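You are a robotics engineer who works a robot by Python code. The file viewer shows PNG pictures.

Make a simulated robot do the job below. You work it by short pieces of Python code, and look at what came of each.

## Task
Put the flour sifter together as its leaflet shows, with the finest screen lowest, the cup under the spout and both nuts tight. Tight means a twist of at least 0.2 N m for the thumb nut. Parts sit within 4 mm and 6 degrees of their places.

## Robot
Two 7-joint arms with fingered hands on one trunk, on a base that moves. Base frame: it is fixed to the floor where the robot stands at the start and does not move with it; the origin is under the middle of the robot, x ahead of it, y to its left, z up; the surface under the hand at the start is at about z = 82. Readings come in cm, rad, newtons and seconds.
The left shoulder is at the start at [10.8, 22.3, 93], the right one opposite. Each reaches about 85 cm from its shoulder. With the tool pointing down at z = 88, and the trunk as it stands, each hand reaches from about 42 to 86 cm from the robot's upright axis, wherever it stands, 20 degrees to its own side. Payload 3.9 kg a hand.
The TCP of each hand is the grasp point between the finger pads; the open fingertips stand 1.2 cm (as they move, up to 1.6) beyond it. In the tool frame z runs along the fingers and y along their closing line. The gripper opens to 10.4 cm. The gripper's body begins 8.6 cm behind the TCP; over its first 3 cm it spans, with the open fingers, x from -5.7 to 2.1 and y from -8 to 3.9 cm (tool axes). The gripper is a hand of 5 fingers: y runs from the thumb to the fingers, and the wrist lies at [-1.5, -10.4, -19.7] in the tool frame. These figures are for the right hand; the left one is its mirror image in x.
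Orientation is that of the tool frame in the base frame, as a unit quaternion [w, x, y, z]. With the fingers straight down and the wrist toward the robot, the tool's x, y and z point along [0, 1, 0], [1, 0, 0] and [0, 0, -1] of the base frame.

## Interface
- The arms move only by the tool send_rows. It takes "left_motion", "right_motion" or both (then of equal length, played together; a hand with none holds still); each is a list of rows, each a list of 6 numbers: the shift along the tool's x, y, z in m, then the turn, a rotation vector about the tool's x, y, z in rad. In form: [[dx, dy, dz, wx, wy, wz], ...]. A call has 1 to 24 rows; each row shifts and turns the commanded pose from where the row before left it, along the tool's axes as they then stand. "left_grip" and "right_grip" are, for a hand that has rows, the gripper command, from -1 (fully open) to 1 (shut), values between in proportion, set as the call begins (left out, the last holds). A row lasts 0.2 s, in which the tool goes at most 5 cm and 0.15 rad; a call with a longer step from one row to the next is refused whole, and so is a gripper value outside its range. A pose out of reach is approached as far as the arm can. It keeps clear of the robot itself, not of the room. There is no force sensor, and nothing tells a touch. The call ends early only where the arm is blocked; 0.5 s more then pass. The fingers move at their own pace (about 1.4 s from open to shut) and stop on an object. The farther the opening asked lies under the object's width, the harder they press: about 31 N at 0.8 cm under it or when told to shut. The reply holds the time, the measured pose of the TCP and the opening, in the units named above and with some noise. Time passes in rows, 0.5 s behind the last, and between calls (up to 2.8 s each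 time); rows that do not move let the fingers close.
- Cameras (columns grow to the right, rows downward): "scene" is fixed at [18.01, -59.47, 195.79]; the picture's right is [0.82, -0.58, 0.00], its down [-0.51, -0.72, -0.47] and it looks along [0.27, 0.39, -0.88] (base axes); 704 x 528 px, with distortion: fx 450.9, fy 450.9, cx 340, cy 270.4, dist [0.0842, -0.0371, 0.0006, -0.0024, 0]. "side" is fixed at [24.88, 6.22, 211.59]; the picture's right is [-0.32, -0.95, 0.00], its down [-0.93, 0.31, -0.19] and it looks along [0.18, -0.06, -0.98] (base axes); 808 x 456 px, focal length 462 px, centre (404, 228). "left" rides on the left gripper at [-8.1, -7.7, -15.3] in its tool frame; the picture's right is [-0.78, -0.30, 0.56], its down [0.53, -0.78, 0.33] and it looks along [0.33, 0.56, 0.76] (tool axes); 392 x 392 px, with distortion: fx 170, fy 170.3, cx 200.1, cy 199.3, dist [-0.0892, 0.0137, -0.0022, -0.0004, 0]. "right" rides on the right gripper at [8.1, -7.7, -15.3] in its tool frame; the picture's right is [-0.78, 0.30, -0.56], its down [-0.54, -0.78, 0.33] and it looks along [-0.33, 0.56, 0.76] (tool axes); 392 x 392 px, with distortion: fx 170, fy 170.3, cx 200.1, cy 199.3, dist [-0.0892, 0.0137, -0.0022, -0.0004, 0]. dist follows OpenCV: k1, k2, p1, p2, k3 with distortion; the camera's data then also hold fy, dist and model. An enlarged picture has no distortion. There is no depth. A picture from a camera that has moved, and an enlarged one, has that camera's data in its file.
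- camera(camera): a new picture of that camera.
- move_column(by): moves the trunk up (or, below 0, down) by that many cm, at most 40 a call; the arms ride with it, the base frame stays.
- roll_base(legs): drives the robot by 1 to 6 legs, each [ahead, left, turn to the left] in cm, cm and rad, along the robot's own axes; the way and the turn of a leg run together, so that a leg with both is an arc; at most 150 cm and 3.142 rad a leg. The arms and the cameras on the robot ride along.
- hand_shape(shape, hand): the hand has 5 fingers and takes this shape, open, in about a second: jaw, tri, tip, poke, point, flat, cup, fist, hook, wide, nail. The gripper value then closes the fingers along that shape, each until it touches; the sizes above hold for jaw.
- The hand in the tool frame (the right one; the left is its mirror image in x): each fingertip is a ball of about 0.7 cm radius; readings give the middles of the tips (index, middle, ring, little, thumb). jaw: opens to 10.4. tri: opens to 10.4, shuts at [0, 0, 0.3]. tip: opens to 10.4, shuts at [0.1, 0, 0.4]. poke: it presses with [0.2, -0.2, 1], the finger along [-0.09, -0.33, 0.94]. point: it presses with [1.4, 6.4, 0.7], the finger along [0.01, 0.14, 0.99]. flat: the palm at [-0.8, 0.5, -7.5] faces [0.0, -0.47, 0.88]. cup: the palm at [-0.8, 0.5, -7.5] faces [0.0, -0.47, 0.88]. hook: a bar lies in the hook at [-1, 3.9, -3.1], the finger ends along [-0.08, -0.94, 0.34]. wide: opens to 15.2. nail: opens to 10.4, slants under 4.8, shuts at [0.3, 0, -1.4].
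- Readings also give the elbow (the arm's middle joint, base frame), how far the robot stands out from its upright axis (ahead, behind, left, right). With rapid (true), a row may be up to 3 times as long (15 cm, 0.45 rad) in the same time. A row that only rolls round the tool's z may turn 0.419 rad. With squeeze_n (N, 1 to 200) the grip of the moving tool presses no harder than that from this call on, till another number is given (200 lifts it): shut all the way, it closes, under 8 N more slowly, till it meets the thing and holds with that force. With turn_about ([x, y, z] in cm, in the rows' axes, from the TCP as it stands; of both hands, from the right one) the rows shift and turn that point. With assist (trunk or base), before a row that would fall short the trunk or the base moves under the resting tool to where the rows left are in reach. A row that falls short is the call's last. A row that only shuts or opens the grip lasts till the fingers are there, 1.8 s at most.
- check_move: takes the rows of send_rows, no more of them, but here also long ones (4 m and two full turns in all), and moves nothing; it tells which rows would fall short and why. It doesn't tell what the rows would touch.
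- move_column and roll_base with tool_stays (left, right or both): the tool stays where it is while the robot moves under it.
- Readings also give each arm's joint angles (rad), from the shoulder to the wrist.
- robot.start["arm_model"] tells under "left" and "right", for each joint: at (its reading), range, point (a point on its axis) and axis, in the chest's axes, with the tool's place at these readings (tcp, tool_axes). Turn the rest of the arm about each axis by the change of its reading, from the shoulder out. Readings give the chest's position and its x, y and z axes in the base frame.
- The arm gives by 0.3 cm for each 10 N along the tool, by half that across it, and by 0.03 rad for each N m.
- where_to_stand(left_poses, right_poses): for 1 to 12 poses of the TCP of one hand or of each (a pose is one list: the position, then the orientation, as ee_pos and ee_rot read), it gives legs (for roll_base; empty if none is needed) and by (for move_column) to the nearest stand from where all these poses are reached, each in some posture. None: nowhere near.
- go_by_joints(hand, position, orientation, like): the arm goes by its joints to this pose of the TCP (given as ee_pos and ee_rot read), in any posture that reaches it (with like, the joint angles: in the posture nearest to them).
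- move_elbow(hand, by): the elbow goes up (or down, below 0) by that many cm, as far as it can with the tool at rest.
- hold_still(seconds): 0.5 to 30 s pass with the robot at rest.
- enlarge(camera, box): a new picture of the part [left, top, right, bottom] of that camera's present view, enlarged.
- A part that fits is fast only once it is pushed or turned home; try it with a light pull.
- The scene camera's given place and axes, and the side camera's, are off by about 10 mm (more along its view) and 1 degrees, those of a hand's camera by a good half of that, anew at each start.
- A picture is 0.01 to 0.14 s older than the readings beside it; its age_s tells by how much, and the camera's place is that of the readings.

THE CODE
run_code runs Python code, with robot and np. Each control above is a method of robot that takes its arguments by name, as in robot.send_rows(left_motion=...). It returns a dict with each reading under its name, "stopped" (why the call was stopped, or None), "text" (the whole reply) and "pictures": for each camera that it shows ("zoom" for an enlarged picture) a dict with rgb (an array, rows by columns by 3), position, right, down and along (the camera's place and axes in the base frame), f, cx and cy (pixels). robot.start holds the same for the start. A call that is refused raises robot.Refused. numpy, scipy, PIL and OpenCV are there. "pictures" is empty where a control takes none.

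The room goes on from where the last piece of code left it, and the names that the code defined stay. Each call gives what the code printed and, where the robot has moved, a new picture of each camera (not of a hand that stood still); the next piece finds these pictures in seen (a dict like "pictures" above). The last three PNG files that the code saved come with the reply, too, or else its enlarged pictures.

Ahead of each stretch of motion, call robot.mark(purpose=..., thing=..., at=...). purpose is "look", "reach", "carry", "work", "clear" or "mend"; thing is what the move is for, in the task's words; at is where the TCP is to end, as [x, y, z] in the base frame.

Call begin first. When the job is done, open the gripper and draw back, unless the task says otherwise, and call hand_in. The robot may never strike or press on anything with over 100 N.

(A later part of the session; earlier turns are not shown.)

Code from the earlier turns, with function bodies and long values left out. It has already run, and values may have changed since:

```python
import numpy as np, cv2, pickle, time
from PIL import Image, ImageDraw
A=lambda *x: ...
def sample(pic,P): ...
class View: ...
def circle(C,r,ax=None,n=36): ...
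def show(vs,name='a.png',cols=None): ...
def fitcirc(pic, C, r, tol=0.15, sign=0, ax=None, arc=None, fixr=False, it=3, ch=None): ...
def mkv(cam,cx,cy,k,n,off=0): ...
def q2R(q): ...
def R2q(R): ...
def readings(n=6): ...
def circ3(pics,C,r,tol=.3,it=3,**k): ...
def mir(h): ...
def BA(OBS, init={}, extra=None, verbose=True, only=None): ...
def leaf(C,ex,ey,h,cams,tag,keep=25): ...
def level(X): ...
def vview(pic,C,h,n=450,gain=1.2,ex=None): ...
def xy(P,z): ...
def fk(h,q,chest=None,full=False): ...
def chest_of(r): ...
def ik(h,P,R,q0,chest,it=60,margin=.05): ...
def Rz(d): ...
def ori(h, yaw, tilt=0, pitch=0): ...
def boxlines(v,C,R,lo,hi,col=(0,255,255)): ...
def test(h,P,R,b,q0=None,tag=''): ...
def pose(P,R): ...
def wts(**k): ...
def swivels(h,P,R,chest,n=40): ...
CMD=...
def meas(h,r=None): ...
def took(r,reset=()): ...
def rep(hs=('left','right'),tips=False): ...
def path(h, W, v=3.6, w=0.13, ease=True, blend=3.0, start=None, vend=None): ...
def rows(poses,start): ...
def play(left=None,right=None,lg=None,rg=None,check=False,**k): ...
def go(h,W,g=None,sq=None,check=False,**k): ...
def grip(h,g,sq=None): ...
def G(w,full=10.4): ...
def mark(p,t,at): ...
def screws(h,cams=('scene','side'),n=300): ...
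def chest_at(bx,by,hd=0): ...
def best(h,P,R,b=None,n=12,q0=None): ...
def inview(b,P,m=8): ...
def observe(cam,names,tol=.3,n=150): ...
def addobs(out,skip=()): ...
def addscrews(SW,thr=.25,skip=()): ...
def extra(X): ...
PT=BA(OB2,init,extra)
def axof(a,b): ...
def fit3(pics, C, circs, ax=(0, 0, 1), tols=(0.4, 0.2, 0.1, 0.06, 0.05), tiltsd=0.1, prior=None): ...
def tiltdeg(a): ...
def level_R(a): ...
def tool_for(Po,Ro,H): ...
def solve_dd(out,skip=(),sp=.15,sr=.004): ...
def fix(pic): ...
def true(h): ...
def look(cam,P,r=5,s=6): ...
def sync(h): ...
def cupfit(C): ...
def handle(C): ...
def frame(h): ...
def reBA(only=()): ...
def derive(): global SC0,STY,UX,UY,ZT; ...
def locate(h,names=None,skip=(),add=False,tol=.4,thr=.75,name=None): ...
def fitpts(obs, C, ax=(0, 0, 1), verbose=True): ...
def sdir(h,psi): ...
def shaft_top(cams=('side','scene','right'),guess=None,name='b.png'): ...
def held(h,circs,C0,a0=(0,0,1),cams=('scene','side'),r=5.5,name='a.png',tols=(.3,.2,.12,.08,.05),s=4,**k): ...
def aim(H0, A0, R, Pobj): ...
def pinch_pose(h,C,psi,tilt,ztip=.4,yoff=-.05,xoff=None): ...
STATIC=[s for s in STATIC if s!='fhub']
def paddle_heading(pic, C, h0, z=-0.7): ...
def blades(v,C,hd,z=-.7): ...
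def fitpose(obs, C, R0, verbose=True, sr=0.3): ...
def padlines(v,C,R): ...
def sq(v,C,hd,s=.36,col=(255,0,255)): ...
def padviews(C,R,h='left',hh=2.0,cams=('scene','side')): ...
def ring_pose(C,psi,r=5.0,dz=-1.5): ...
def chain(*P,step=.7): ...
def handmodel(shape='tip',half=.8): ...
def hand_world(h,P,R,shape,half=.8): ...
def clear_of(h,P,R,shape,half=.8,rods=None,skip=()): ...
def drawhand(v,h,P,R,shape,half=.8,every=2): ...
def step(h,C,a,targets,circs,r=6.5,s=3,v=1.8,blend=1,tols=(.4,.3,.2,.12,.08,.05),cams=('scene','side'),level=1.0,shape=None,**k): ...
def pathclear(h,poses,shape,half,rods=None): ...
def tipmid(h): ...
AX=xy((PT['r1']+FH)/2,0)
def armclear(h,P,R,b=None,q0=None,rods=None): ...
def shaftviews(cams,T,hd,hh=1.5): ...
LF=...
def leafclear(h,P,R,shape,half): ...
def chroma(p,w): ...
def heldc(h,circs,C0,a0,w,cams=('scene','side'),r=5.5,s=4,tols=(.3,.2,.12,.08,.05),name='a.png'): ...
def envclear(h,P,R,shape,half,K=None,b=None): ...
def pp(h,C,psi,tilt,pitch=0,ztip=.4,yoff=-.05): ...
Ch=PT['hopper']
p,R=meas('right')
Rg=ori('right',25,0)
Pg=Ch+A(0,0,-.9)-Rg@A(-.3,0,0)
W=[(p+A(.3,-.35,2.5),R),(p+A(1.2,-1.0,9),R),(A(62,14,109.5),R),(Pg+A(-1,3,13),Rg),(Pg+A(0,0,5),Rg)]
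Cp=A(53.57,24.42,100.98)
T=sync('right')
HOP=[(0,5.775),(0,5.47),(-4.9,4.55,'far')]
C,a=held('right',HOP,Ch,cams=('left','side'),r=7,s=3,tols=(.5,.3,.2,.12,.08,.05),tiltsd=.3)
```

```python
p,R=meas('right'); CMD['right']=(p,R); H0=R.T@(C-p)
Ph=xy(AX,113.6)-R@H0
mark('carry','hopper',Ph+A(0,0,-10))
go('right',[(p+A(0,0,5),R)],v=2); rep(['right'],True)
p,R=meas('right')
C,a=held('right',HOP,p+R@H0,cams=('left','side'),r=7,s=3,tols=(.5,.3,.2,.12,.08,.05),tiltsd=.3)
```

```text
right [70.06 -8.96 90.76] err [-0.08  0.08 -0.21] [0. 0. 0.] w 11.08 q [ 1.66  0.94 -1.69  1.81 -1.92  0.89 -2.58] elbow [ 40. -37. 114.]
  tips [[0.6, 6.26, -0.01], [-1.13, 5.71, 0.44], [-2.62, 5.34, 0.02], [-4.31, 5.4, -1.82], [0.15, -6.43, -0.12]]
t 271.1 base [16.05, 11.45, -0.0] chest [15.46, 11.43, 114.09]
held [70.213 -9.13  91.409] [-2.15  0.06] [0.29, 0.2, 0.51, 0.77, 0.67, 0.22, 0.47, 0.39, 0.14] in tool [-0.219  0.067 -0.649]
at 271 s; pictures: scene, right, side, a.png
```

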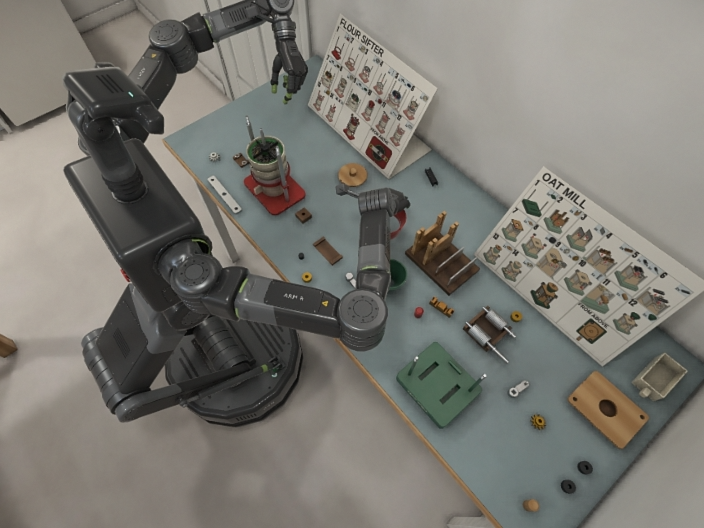

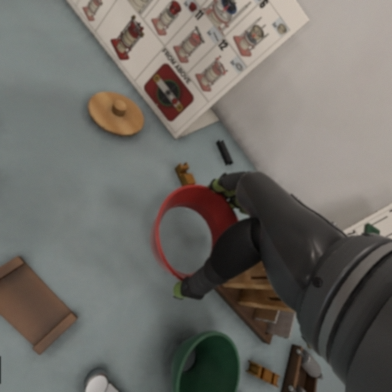

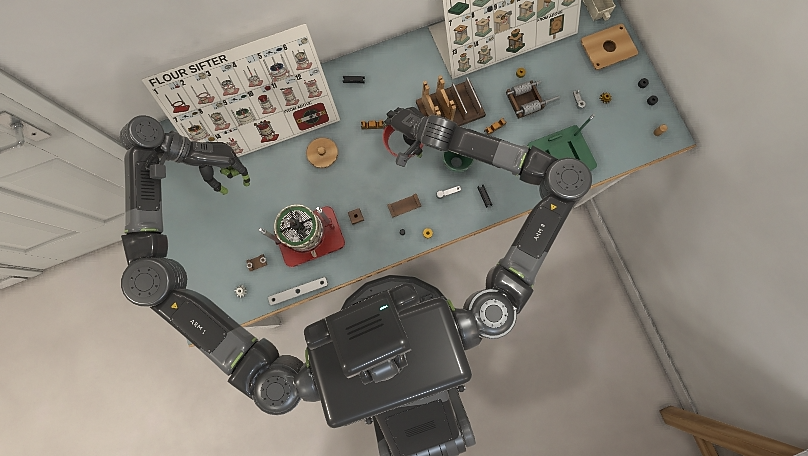

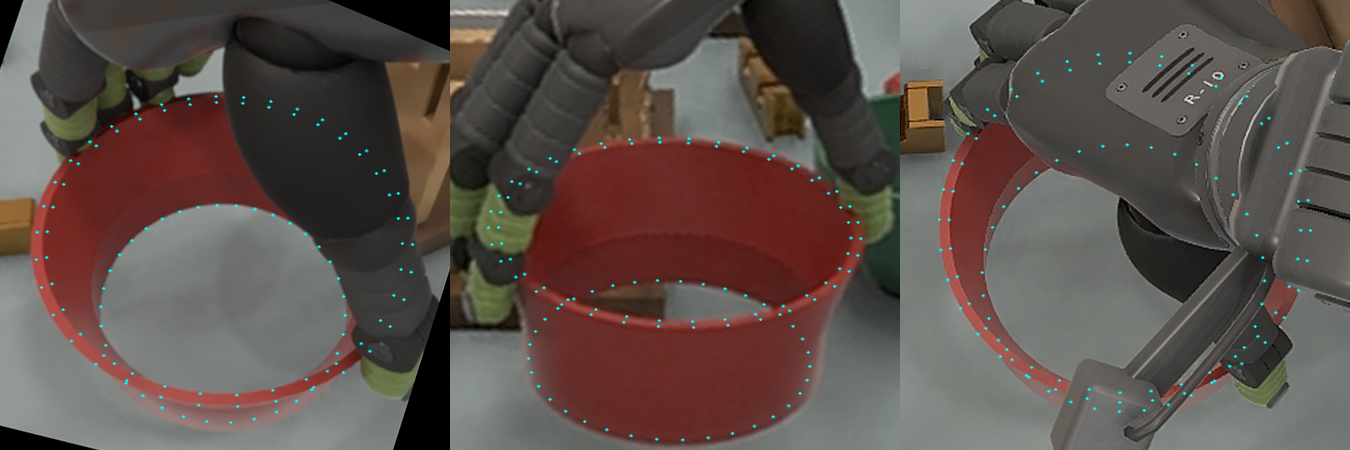

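```python
H0=R.T@(C-p); A0=R.T@a; CMD['right']=(p,R)
Ph,Rh=aim(H0,A0,R,xy(AX,113.3))
W=[(A(66,1,108),R),(A(60,11,114),Rh),(Ph+A(.5,-1.5,1.2),Rh),(Ph,Rh)]
print(go('right',W,check=True))
go('right',W,v=3.2,blend=2.5); rep(['right'],True)
locate('right'); locate('left'); p,R=true('right')
C,a=held('right',HOP,p+R@H0,R@A0,cams=('left','scene','side'),r=7,s=3,tols=(.4,.3,.2,.12,.08,.05),tiltsd=.3)
```

```text
every row is in reach
right fingertips at the last pose, as now bent (base frame): [[58.7, 27.8, 112.5], [59.0, 26.0, 112.1], [59.4, 24.4, 112.5], [60.1, 23.0, 114.3], [47.5, 22.0, 112.9]]
right [ 53.26  24.78 112.83] err [-0.15  0.22  0.17] [ 2.8 -9.2 -0.1] w 10.92 q [ 2.18  0.08 -1.48  1.75 -1.61  1.41 -1.82] elbow [ 47. -12. 131.]
  tips [[0.63, 6.19, 0.08], [-1.13, 5.71, 0.44], [-2.81, 5.48, 0.01], [-4.31, 5.4, -1.82], [0.15, -6.43, -0.12]]
t 275.2 base [16.05, 11.45, -0.0] chest [15.42, 11.63, 114.05]
right dd [-0.13  0.02 -0.  ] [ 1.   1.7 -0.7] tcp off [-0.16  0.03 -0.02] {'postL': 0.0, 'barR': 0.0, 'washL': 0.0, 'washR': 0.01, 'nut1': 0.0}
left dd [ 0.18 -0.06 -0.01] [-1.4  3.3  1. ] tcp off [ 0.13 -0.08  0.  ] {'postL': 0.01, 'barL': 0.01, 'barM': 0.0, 'barR': 0.0, 'washL': 0.0, 'washR': 0.0}
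held [ 53.366  24.562 113.563] [0.22 0.93] [0.53, 0.5, 0.33, 0.5, 0.61, 0.17, 0.47, 0.3, 0.1, 0.36, 0.38, 0.09] in tool [-0.32   0.121 -0.764]
at 275 s; pictures: scene, right, side, a.png
```

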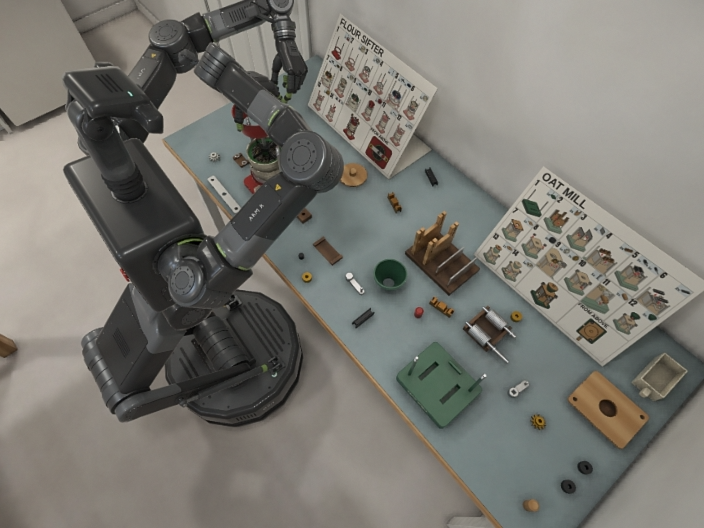

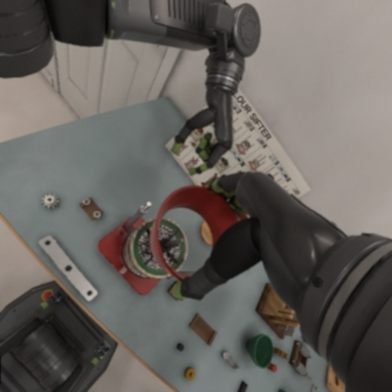

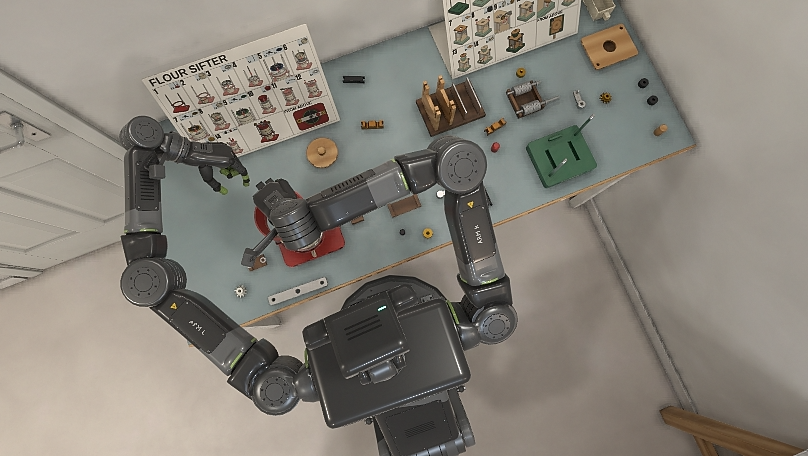

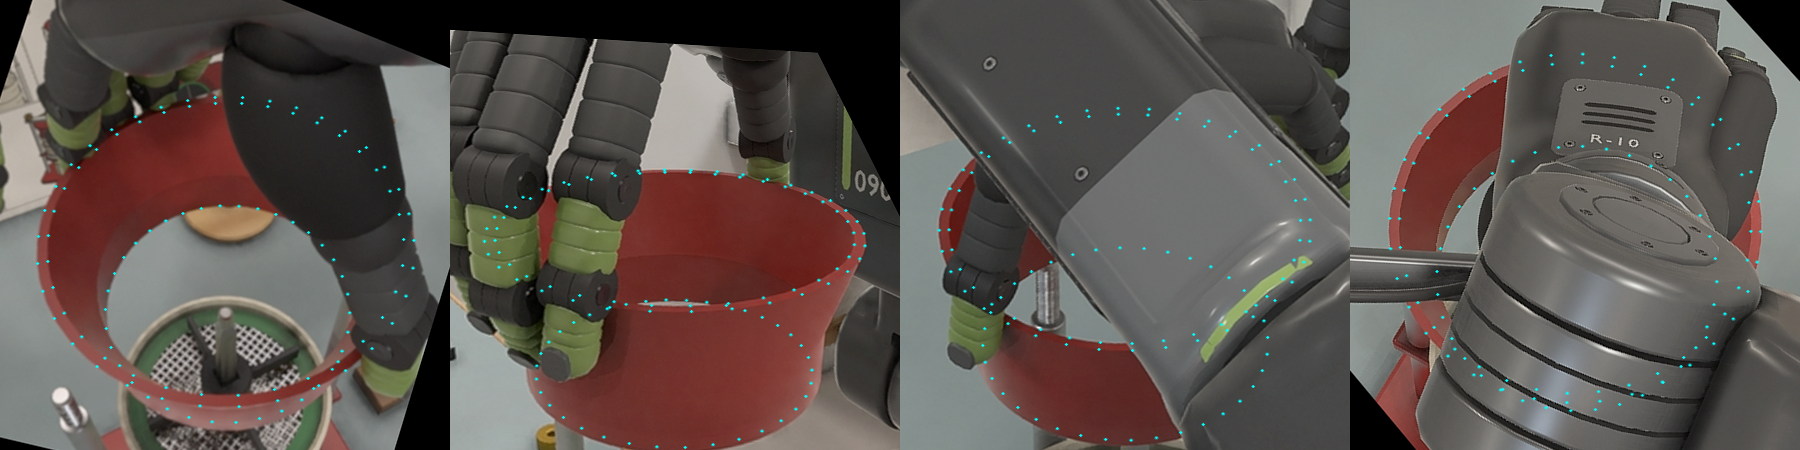

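```python
AX2=A(53.56,24.36,0)
p,R=true('right'); H0=R.T@(C-p); A0=R.T@a; T=sync('right')
W=[aim(H0,A0,R,xy(AX2,z)) for z in(111,105.6)]
print(clear_of('right',*aim(H0,A0,R,xy(AX2,103.6)),'jaw',6.2))
go('right',[T(*w) for w in W],v=1.7,blend=1); rep(['right'],True)
locate('right'); locate('left'); p,R=true('right')
C,a=held('right',HOP,p+R@H0,R@A0,cams=('left','scene','side'),r=7,s=3,tols=(.3,.2,.12,.08,.05),tiltsd=.3)
```

```text
{'shaft': (2.3, 'index'), 'postL': (4.1, 'index'), 'postR': (4.5, 'palm')}
right [ 53.61  24.16 104.73] err [ 0.15 -0.43 -0.14] [-4.1  8.  -2.9] w 11.01 q [ 2.06  0.09 -1.6   1.89 -1.78  1.32 -1.68] elbow [ 49. -12. 127.]
  tips [[0.63, 6.19, 0.08], [-1.13, 5.71, 0.44], [-2.65, 5.42, -0.02], [-4.31, 5.4, -1.82], [0.15, -6.43, -0.12]]
t 277.9 base [16.05, 11.45, -0.0] chest [15.45, 11.62, 114.05]
right dd [-0.1  -0.04 -0.04] [-0.4  1.7  0.1] tcp off [-0.12 -0.05 -0.05] {'postL': 0.0, 'barR': 0.0, 'washL': 0.0, 'washR': 0.0}
left dd [ 0.17 -0.04 -0.03] [-1.4  3.3  0.9] tcp off [ 0.12 -0.06 -0.02] {'postL': 0.01, 'barL': 0.01, 'barM': 0.0, 'barR': 0.0, 'washL': 0.0, 'washR': 0.0}
held [ 53.529  24.097 105.473] [ 0.55 -0.57] [0.56, 0.56, 0.32, 0.46, 0.63, 0.1, 0.41, 0.32, 0.09, 0.39, 0.36, 0.13] in tool [-0.011  0.011 -0.796]
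at 278 s; pictures: scene, right, side, a.png
```

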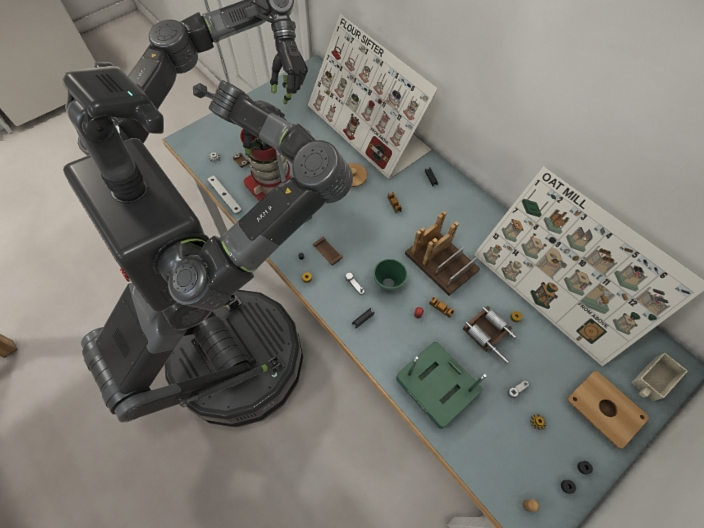

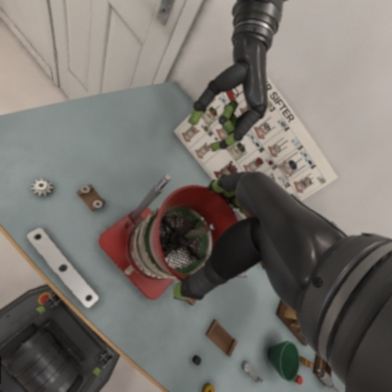

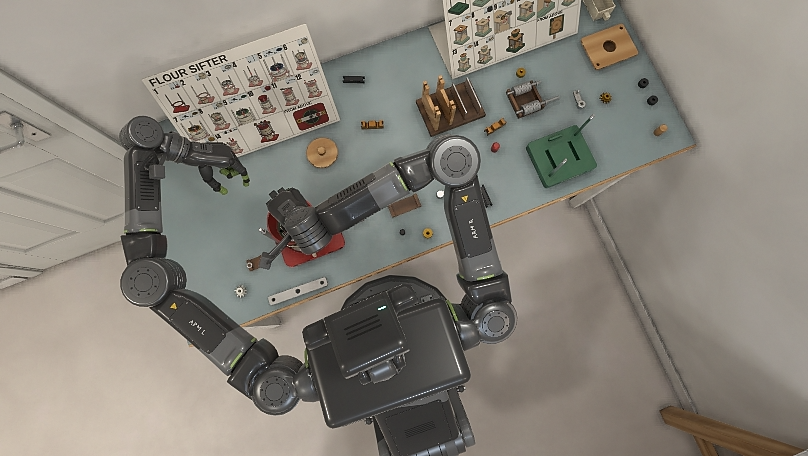

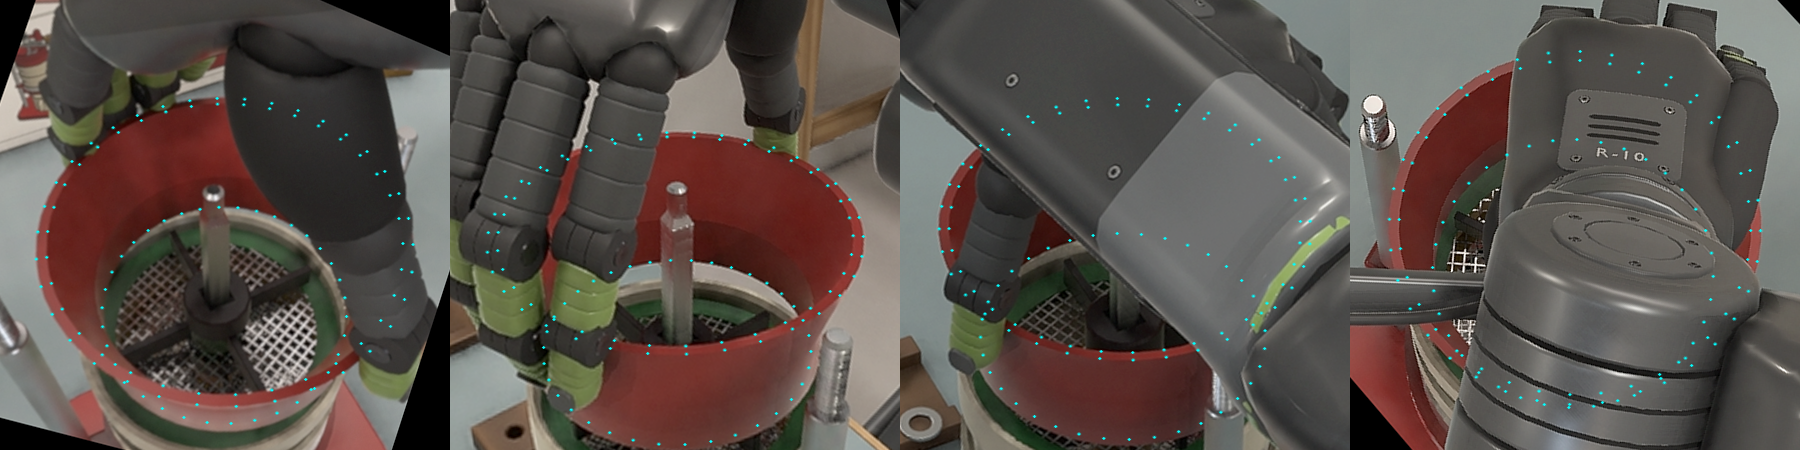

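```python
def hstep(targets,v=.6,blend=.2):
    global C,a
    p,R=true('right'); H0=R.T@(C-p); A0=R.T@a; T=sync('right')
    go('right',[T(*aim(H0,A0,R,t)) for t in targets],v=v,blend=blend); rep(['right'],True)
    locate('right'); locate('left'); p,R=true('right')
    C,a=held('right',HOP,p+R@H0,R@A0,cams=('left','scene','side'),r=7,s=3,tols=(.3,.2,.12,.08,.05),tiltsd=.3)
hstep([xy(AX2,104.55)]); print(C-4.9*a)
```

```text
right [ 53.51  24.61 103.81] err [-0.14  0.19  0.  ] [ 5.3 -8.8  0. ] w 11.01 q [ 2.06  0.08 -1.61  1.89 -1.82  1.31 -1.66] elbow [ 49. -11. 127.]
  tips [[0.63, 6.19, 0.08], [-1.13, 5.71, 0.44], [-2.69, 5.38, 0.13], [-4.31, 5.4, -1.82], [0.15, -6.43, -0.12]]
t 278.9 base [16.05, 11.45, -0.0] chest [15.44, 11.64, 114.05]
right dd [-0.07 -0.08  0.01] [-2.3  1.8  0.6] tcp off [-0.09 -0.11 -0.  ] {'barR': 0.0, 'washL': 0.0, 'washR': 0.0}
left dd [ 0.17 -0.06 -0.02] [-1.4  3.3  1. ] tcp off [ 0.12 -0.09 -0.01] {'postL': 0.01, 'barL': 0.01, 'barM': 0.0, 'barR': 0.0, 'washL': 0.0, 'washR': 0.0}
held [ 53.634  24.447 104.601] [-0.5 -0.3] [0.41, 0.47, 0.44, 0.41, 0.57, 0.24, 0.41, 0.44, 0.13, 0.4, 0.38, 0.07] in tool [-0.128  0.167 -0.795]
[53.677 24.473 99.701]
at 279 s; pictures: scene, right, side, a.png
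```

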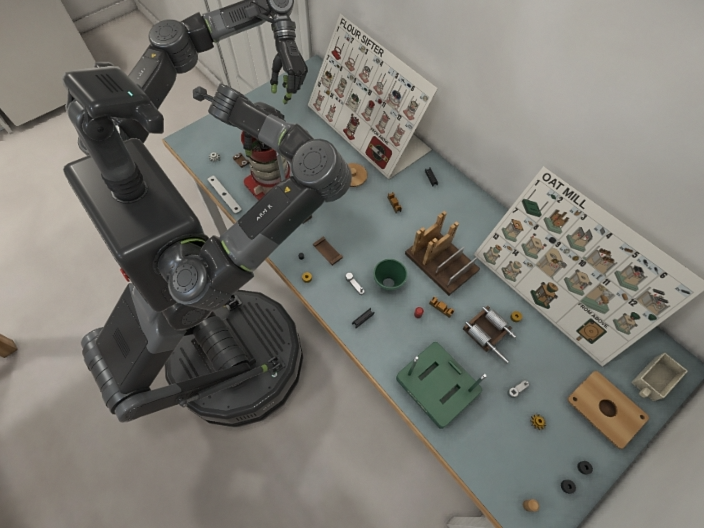

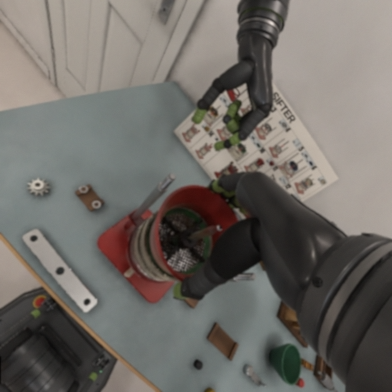

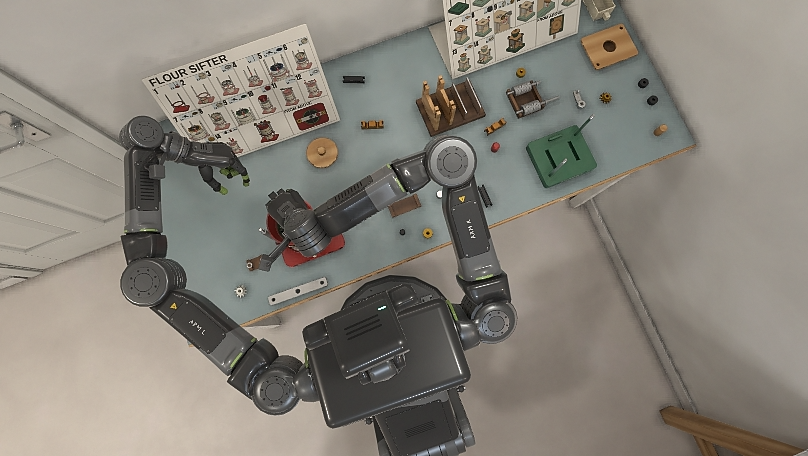

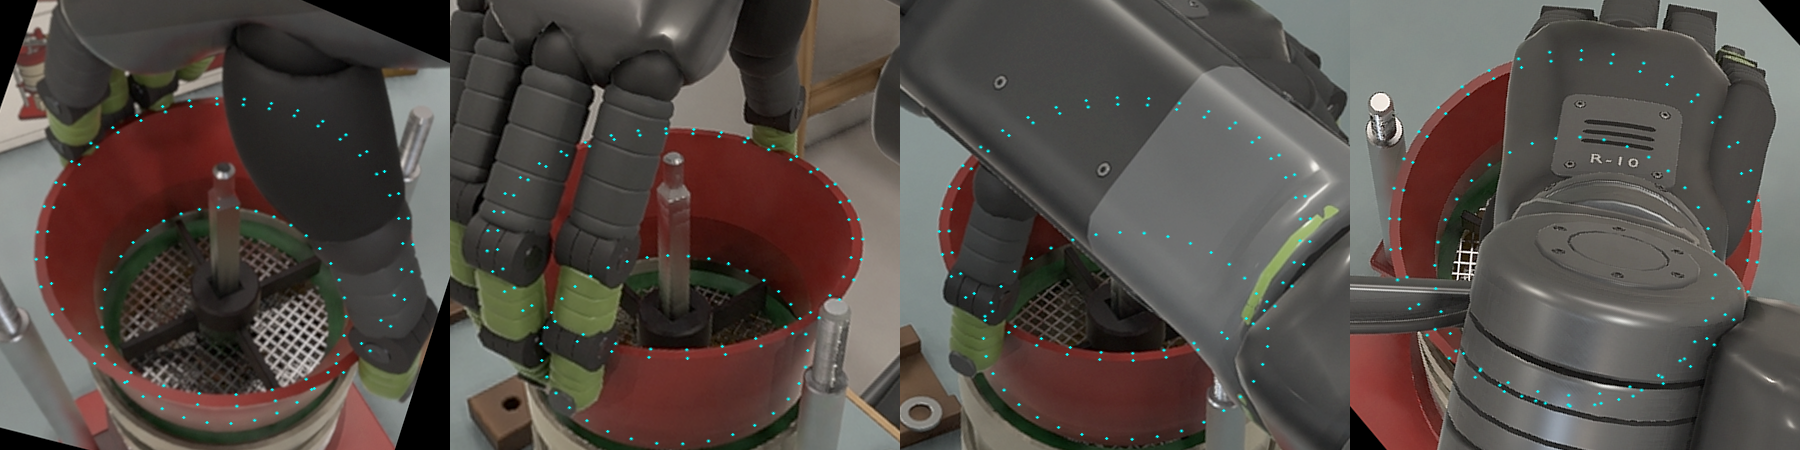

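```python
p,R=meas('right'); CMD['right']=(p,R); pt,Rt=true('right'); H0=Rt.T@(C-pt); A0=Rt.T@a
go('right',[(p+A(-.09,-.05,-.2),R),(p+A(-.09,-.05,-1.05),R)],v=.45,blend=.1); rep(['right'],True)
locate('right'); locate('left'); p,R=true('right')
C,a=held('right',HOP,p+R@H0,R@A0,cams=('left','scene','side'),r=7,s=3,tols=(.3,.2,.12,.08,.05),tiltsd=.3); print(C-4.9*a)
```

```text
right [ 53.49  24.57 102.88] err [0.07 0.01 0.12] [-1.7  1.1  0. ] w 11.01 q [ 2.04  0.07 -1.63  1.9  -1.84  1.31 -1.64] elbow [ 50. -11. 127.]
  tips [[0.63, 6.19, 0.08], [-1.13, 5.71, 0.44], [-2.69, 5.38, 0.13], [-4.31, 5.4, -1.82], [0.15, -6.43, -0.12]]
t 280.0 base [16.05, 11.45, -0.0] chest [15.44, 11.63, 114.05]
right dd [-0.08 -0.08  0.09] [-2.1  1.7 -0.3] tcp off [-0.1  -0.12  0.09] {'barR': 0.0, 'washL': 0.0, 'washR': 0.01}
left dd [ 0.17 -0.05 -0.03] [-1.4  3.3  0.9] tcp off [ 0.11 -0.08 -0.01] {'postL': 0.01, 'barL': 0.01, 'barM': 0.0, 'barR': 0.0, 'washL': 0.0, 'washR': 0.0}
held [ 53.511  24.388 103.653] [-0.33 -0.3 ] [0.51, 0.53, 0.37, 0.38, 0.56, 0.31, 0.4, 0.37, 0.11, 0.43, 0.4, 0.09] in tool [-0.1    0.077 -0.691]
[53.539 24.414 98.753]
at 280 s; pictures: scene, right, side, a.png
```

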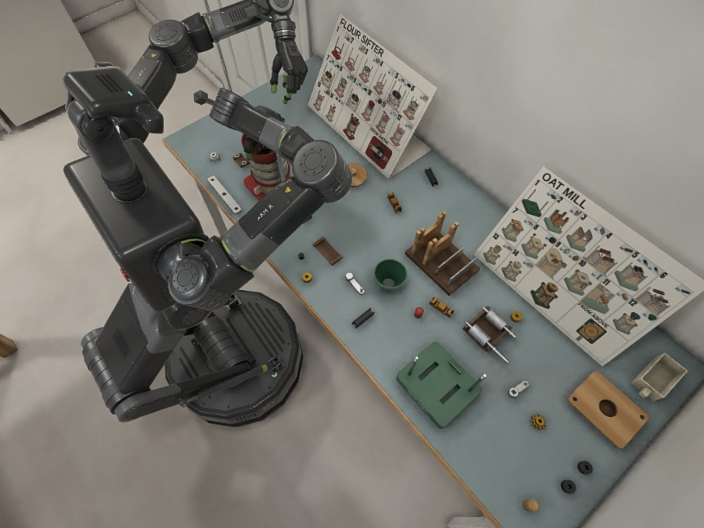

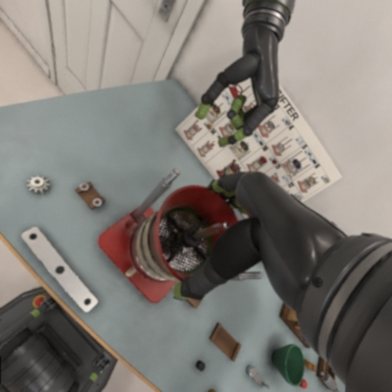

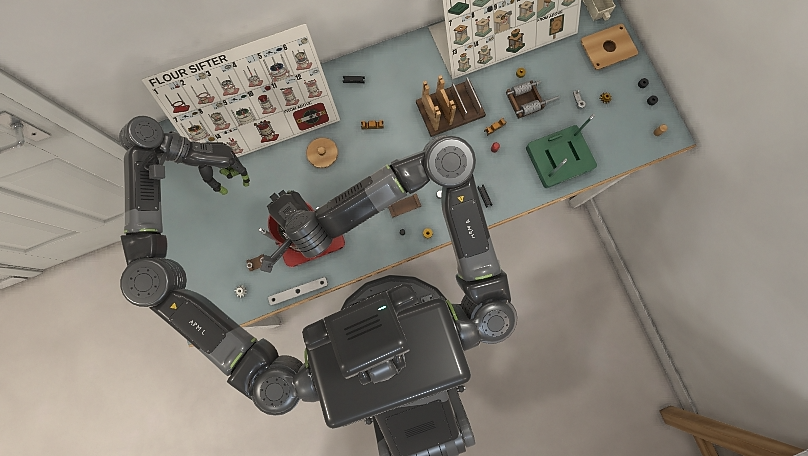

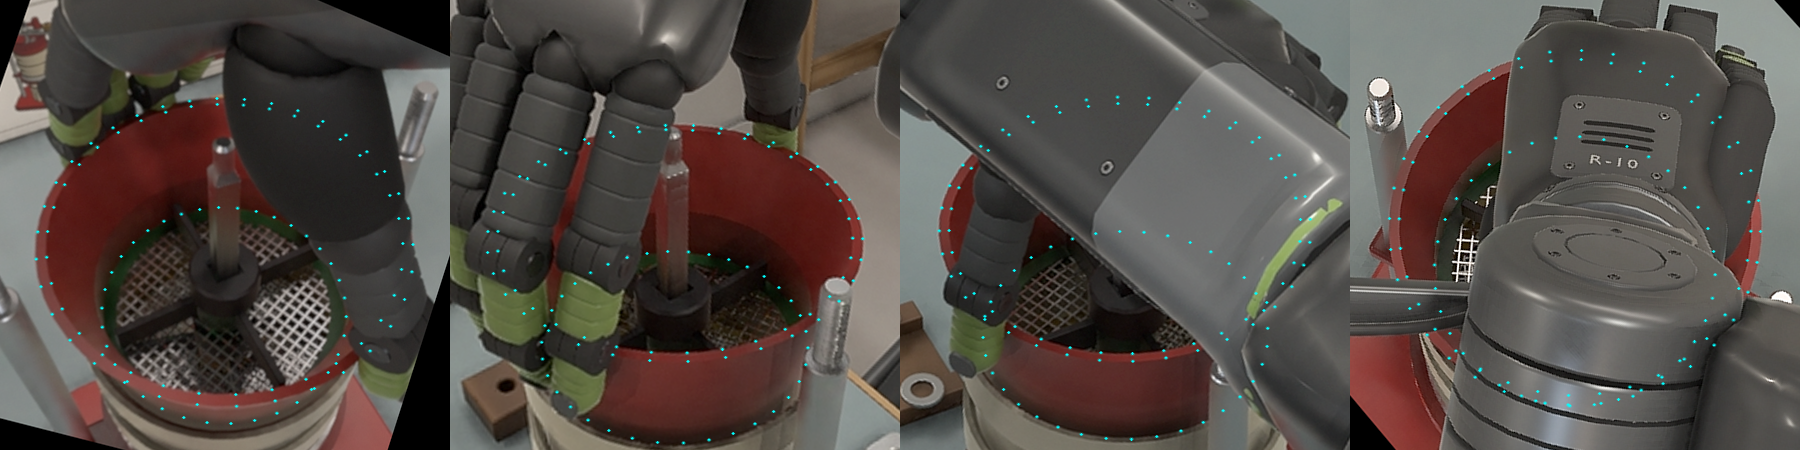

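```python
print(PT['barL'],PT['barM'],PT['barR'],PT['washL'],PT['washR'])
vs=[View(look(c,PT['barM'],10,5),PT['barM'],9.5,660,'cam',1.2) for c in('scene','left')]
show(vs,'a.png')
vs=[View(look(c,PT['barM'],10,5),PT['barM'],9.5,660,'top',1.2).grid(2) for c in('side','right')]
show(vs,'b.png')
ex=LF[2]-LF[1]; ex[2]=0; ex/=np.linalg.norm(ex); ey=LF[1]-LF[0]; ey-=ex*(ey@ex); ey/=np.linalg.norm(ey)
Cl=LF[1]+ex*21-ey*10
v=View(look('side',Cl,22,6),Cl,21,1500,(ex,ey),1.0); Image.fromarray(v.img[350:1120]).save('c.png')
```

```text
[39.812 38.681 82.71 ] [39.968 31.682 82.71 ] [40.125 24.679 82.712] [51.037 42.533 82.933] [51.291 38.548 82.932]
at 280 s; pictures: a.png, b.png, c.png
```

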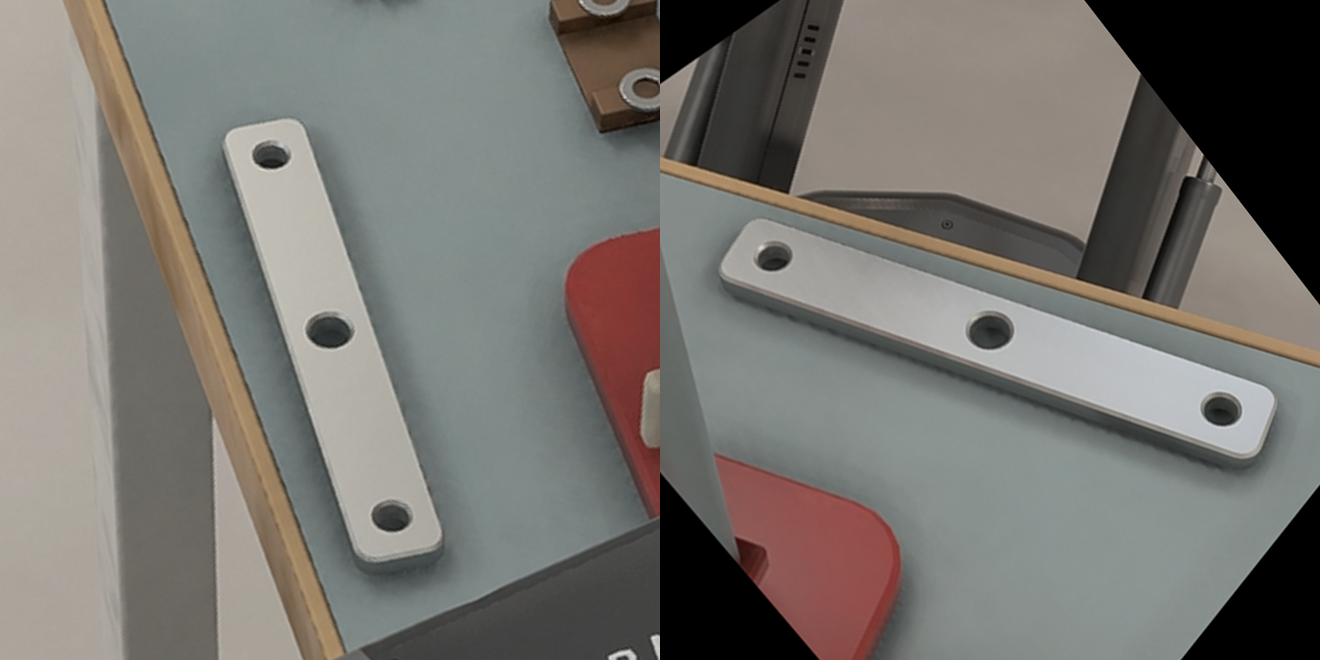

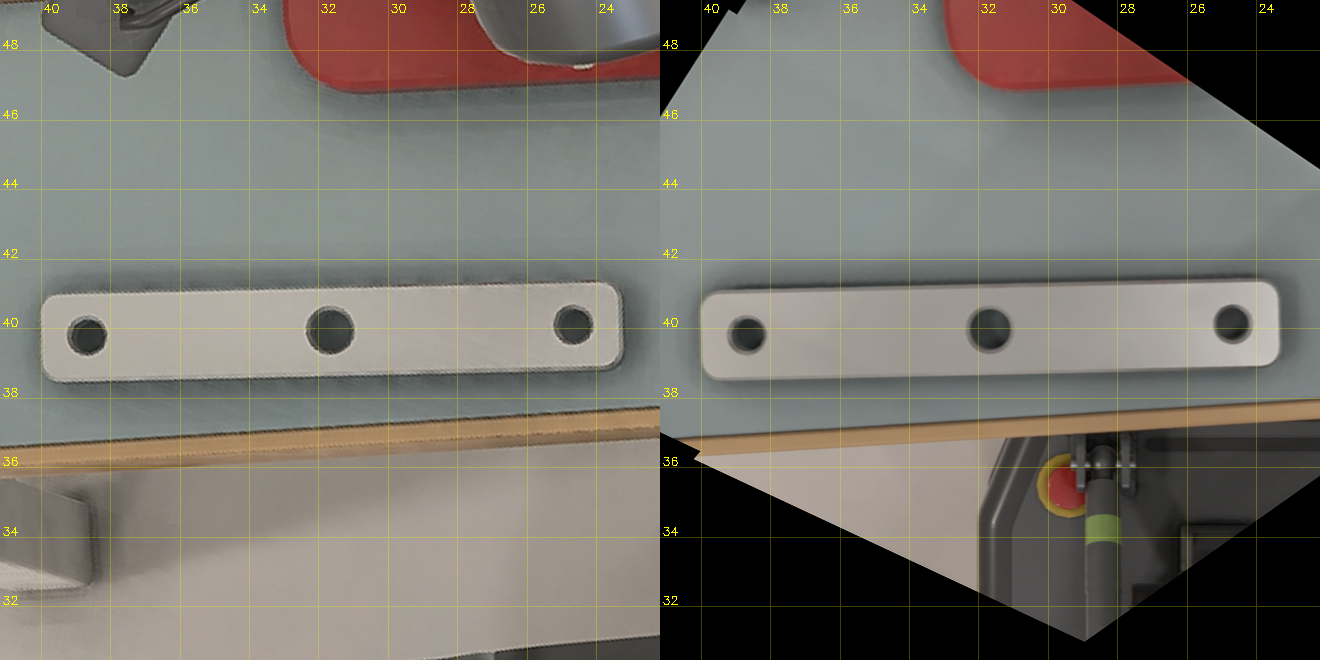

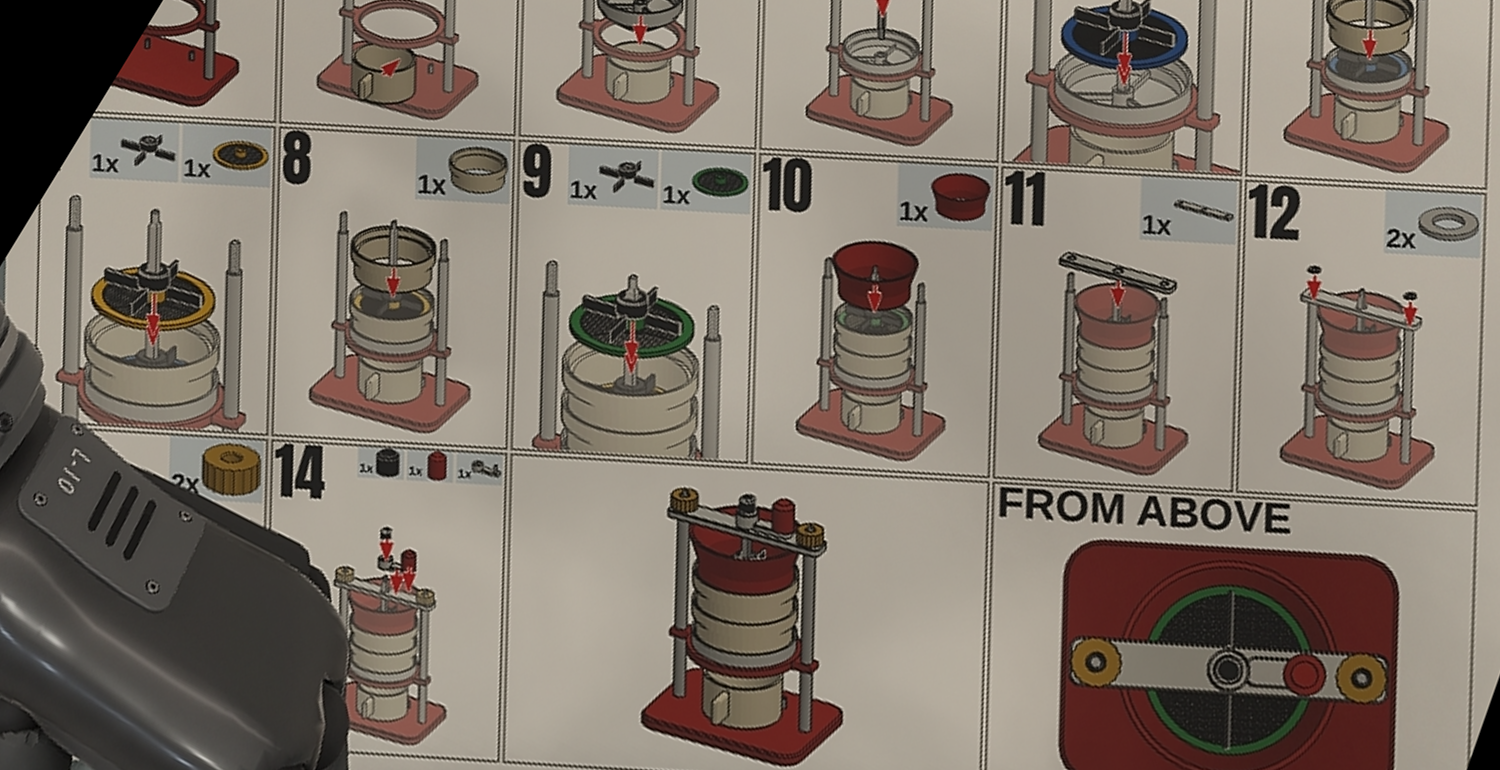

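```python
BH=np.degrees(np.arctan2(*(PT['barL']-PT['barR'])[[1,0]]))-90; print('bar heading',BH)
Rb=ori('left',BH,0); Pb=PT['barM']+A(0,0,.4)
for bx in(7,5,3):
    b=(bx,11.45,0)
    print(bx,'bar',best('left',Pb,Rb,b,6),'place',best('left',xy(AX,108.5),ori('left',2.8),b,6))
    print('   wash',best('left',PT['washL'],ori('left',-87),b,6),'nut1',best('right',PT['nut1'],ori('right',0),b,6))
p,R=meas('right'); CMD['right']=(p,R); pl_,Rl_=meas('left'); CMD['left']=(pl_,Rl_)
WR=[(p+A(0,0,7),R),(A(58,12,111),R),(A(62,1,109),R)]
WL=[(A(60,45,104),ori('left',-45,15)),(A(52,47,101),Rb)]
pr,pl=path('right',WR,v=3,blend=2),path('left',WL)
print(play(left=pl,right=pr,check=True),len(pl),len(pr))
for w in pl[::2]: print('L',np.round(w[0],1),clear_of('left',*w,'tip',2.6))
for w in pr[:8]: print('R',np.round(w[0],1),clear_of('right',*w,'jaw',7.3))
```

```text
bar heading 1.2838211921440603
7 bar None place (0.5, array([ 2.36,  0.67, -1.94,  2.02,  1.48, -1.28,  1.39]), array([ 31.,  53., 131.]))
   wash (0.81, array([ 1.26,  1.16, -1.4 ,  1.57,  2.05, -1.15, -1.3 ]), array([ 24.,  63., 108.])) nut1 (0.09, array([ 1.78,  0.95, -2.22,  2.42, -2.63,  1.22, -1.36]), array([ 30., -36., 116.]))
5 bar (0.02, array([ 1.54,  1.07, -1.99,  2.49,  0.47, -1.33,  1.68]), array([ 25.,  62., 111.])) place (0.57, array([ 2.35,  0.65, -1.96,  1.95,  1.48, -1.25,  1.34]), array([ 29.,  52., 131.]))
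   wash (0.81, array([ 1.27,  1.1 , -1.39,  1.48,  2.05, -1.18, -1.32]), array([ 24.,  62., 108.])) nut1 (0.15, array([ 1.78,  0.94, -2.19,  2.36, -2.59,  1.18, -1.4 ]), array([ 29., -36., 116.]))
3 bar (0.09, array([ 1.57,  1.05, -1.98,  2.43,  0.51, -1.29,  1.65]), array([ 24.,  61., 112.])) place (0.58, array([ 2.33,  0.62, -1.99,  1.87,  1.49, -1.22,  1.3 ]), array([ 28.,  51., 131.]))
   wash (0.8, array([ 1.28,  1.04, -1.38,  1.39,  2.05, -1.21, -1.35]), array([ 23.,  61., 108.])) nut1 (0.22, array([ 1.78,  0.92, -2.17,  2.29, -2.55,  1.14, -1.44]), array([ 27., -36., 116.]))
every row is in reach
left fingertips at the last pose, as now bent (base frame): [[54.6, 46.9, 100.6], [51.6, 47.7, 105.7], [51.2, 49.4, 106.5], [51.1, 50.5, 107.2], [49.3, 46.8, 100.7]]
right fingertips at the last pose, as now bent (base frame): [[67.4, 4.2, 108.7], [67.6, 2.4, 108.4], [68.1, 0.9, 108.7], [68.8, -0.6, 110.6], [56.2, -1.6, 109.1]] 15 13
L [ 65.7  35.6 104.4] {'shaft': (13.5, 'index'), 'postL': (11.2, 'index'), 'postR': (18.0, 'index')}
L [ 64.   38.4 104.3] {'shaft': (14.6, 'index'), 'postL': (10.8, 'index'), 'postR': (19.8, 'index')}
L [ 62.   41.7 104.1] {'shaft': (16.4, 'index'), 'postL': (11.4, 'index'), 'postR': (22.4, 'index')}
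L [ 60.   44.8 104. ] {'shaft': (18.8, 'index'), 'postL': (13.0, 'index'), 'postR': (25.2, 'index')}
L [ 57.6  45.6 103.1] {'shaft': (19.2, 'index'), 'postL': (13.1, 'index'), 'postR': (25.9, 'index')}
L [ 55.2  46.2 102.2] {'shaft': (19.2, 'index'), 'postL': (12.8, 'index'), 'postR': (26.1, 'index')}
L [ 52.9  46.8 101.4] {'shaft': (18.0, 'camera'), 'postL': (12.8, 'index'), 'postR': (24.0, 'camera')}
L [ 52.  47. 101.] {'shaft': (17.1, 'camera'), 'postL': (12.9, 'index'), 'postR': (23.0, 'camera')}
R [ 53.5  24.6 103.9] {'shaft': (3.2, 'index'), 'postL': (4.7, 'index'), 'postR': (5.5, 'palm')}
R [ 53.5  24.6 106.1] {'shaft': (4.8, 'index'), 'postL': (5.7, 'index'), 'postR': (6.6, 'thumb')}
R [ 53.5  24.5 109.1] {'shaft': (6.1, 'index'), 'postL': (6.4, 'index'), 'postR': (7.3, 'thumb')}
R [ 54.2  22.5 110.1] {'shaft': (6.4, 'index'), 'postL': (8.3, 'index'), 'postR': (6.4, 'thumb')}
R [ 55.2  19.7 110.3] {'shaft': (7.3, 'index'), 'postL': (10.8, 'index'), 'postR': (5.5, 'thumb')}
R [ 56.2  16.9 110.6] {'shaft': (9.1, 'index'), 'postL': (13.5, 'index'), 'postR': (5.8, 'thumb')}
R [ 57.3  14.1 110.8] {'shaft': (11.3, 'index'), 'postL': (16.3, 'index'), 'postR': (7.2, 'thumb')}
R [ 58.3  11.3 110.9] {'shaft': (13.8, 'index'), 'postL': (19.1, 'index'), 'postR': (9.1, 'thumb')}
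at 280 s; pictures: scene, side
```

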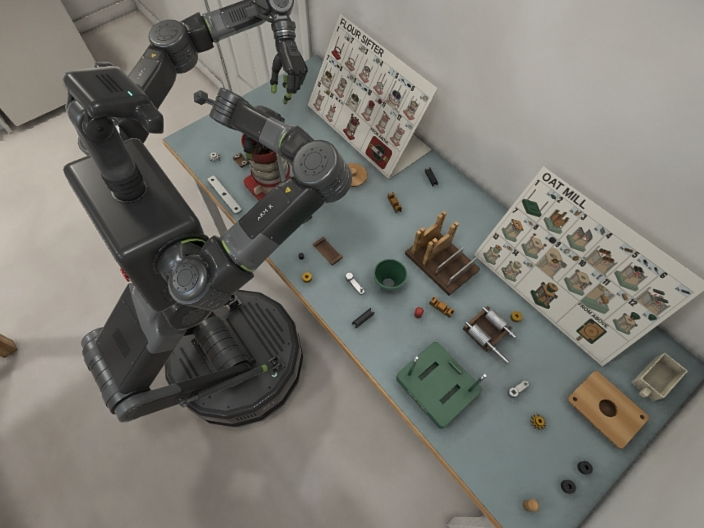

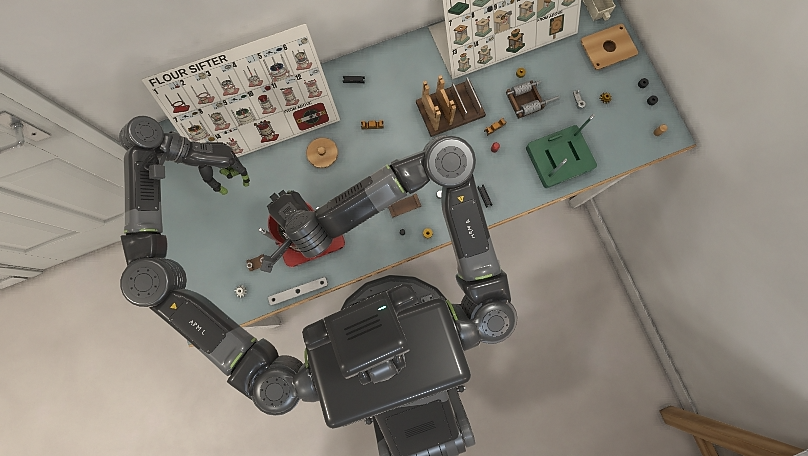

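```python
b=(1,2,0)
print('bar',best('left',Pb,Rb,b,6),best('left',Pb+A(1,0,11),Rb,b,6),'place',best('left',xy(AX,108.5),ori('left',2.8),b,6),'wash',best('left',PT['washL'],ori('left',-87),b,6))
WR=[(p+A(0,0,7),R),(A(59,15,111),R),(A(65,9,109),R)]
WL=[(A(61,47,103),ori('left',-45,15)),(A(56,53,99),Rb)]
pr,pl=path('right',WR,v=3,blend=2),path('left',WL)
print(play(left=pl,right=pr,check=True))
mark('clear','hopper',WR[-1][0])
grip('right',G(13.6,15.2))
play(left=pl,right=pr)
mark('reach','bridge bar',Pb)
took(robot.roll_base(legs=[[-15,-9.5,0]]),('left','right'))
took(robot.hand_shape(shape='tri',hand='left'),('left',)); rep(tips=True)
W=[(Pb+A(0,2,8),Rb),(Pb+A(0,0,3),Rb)]
print(go('left',W,check=True))
```

```text
bar (0.2, array([ 1.61,  1.36, -1.98,  2.32,  0.6 , -1.  ,  1.32]), array([ 13.,  56., 113.])) (0.15, array([ 1.92,  1.4 , -1.87,  2.36,  1.02, -1.18,  1.1 ]), array([ 11.,  56., 115.])) place (0.61, array([ 2.29,  0.85, -1.96,  1.83,  1.45, -1.22,  1.04]), array([ 23.,  48., 127.])) wash (0.62, array([ 1.43,  1.02, -1.6 ,  1.02,  2.25, -1.35, -1.67]), array([ 23.,  51., 110.]))
every row is in reach
left fingertips at the last pose, as now bent (base frame): [[58.6, 53.0, 98.6], [55.6, 53.7, 103.7], [55.2, 55.4, 104.5], [55.1, 56.5, 105.2], [53.3, 52.9, 98.7]]
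right fingertips at the last pose, as now bent (base frame): [[70.4, 12.2, 108.7], [70.6, 10.4, 108.4], [71.0, 8.8, 108.7], [71.7, 7.4, 110.6], [59.2, 6.4, 109.1]]
left [40.9  43.6  98.89] err [0. 0. 0.] [0. 0. 0.] w 9.6 q [ 1.86  1.65 -1.61  2.15  1.32 -1.18  0.56] elbow [  3.  57. 114.]
  tips [[-0.81, 5.82, 0.2], [0.98, 5.39, 0.4], [2.45, -0.79, -5.51], [3.55, -0.85, -6.24], [-0.11, -5.92, 0.18]]
right [ 50.11  -0.6  108.92] err [ 0.   -0.02  0.  ] [-0.6  2.8  0. ] w 13.58 q [ 2.01  0.52 -1.56  1.8  -1.7   1.27 -2.22] elbow [ 31. -35. 125.]
  tips [[0.58, 7.41, -0.65], [-1.1, 7.5, -0.73], [-2.76, 7.47, -1.0], [-4.38, 7.11, -3.12], [-0.21, -7.46, -0.74]]
t 288.8 base [0.99, 1.75, -0.002] chest [0.01, 2.24, 114.07]
every row is in reach
left fingertips at the last pose, as now bent (base frame): [[45.9, 30.8, 86.0], [46.0, 32.6, 85.9], [39.3, 34.0, 91.8], [39.2, 35.1, 92.5], [34.2, 31.4, 86.1]]
at 290 s; pictures: scene, right, left, side
```

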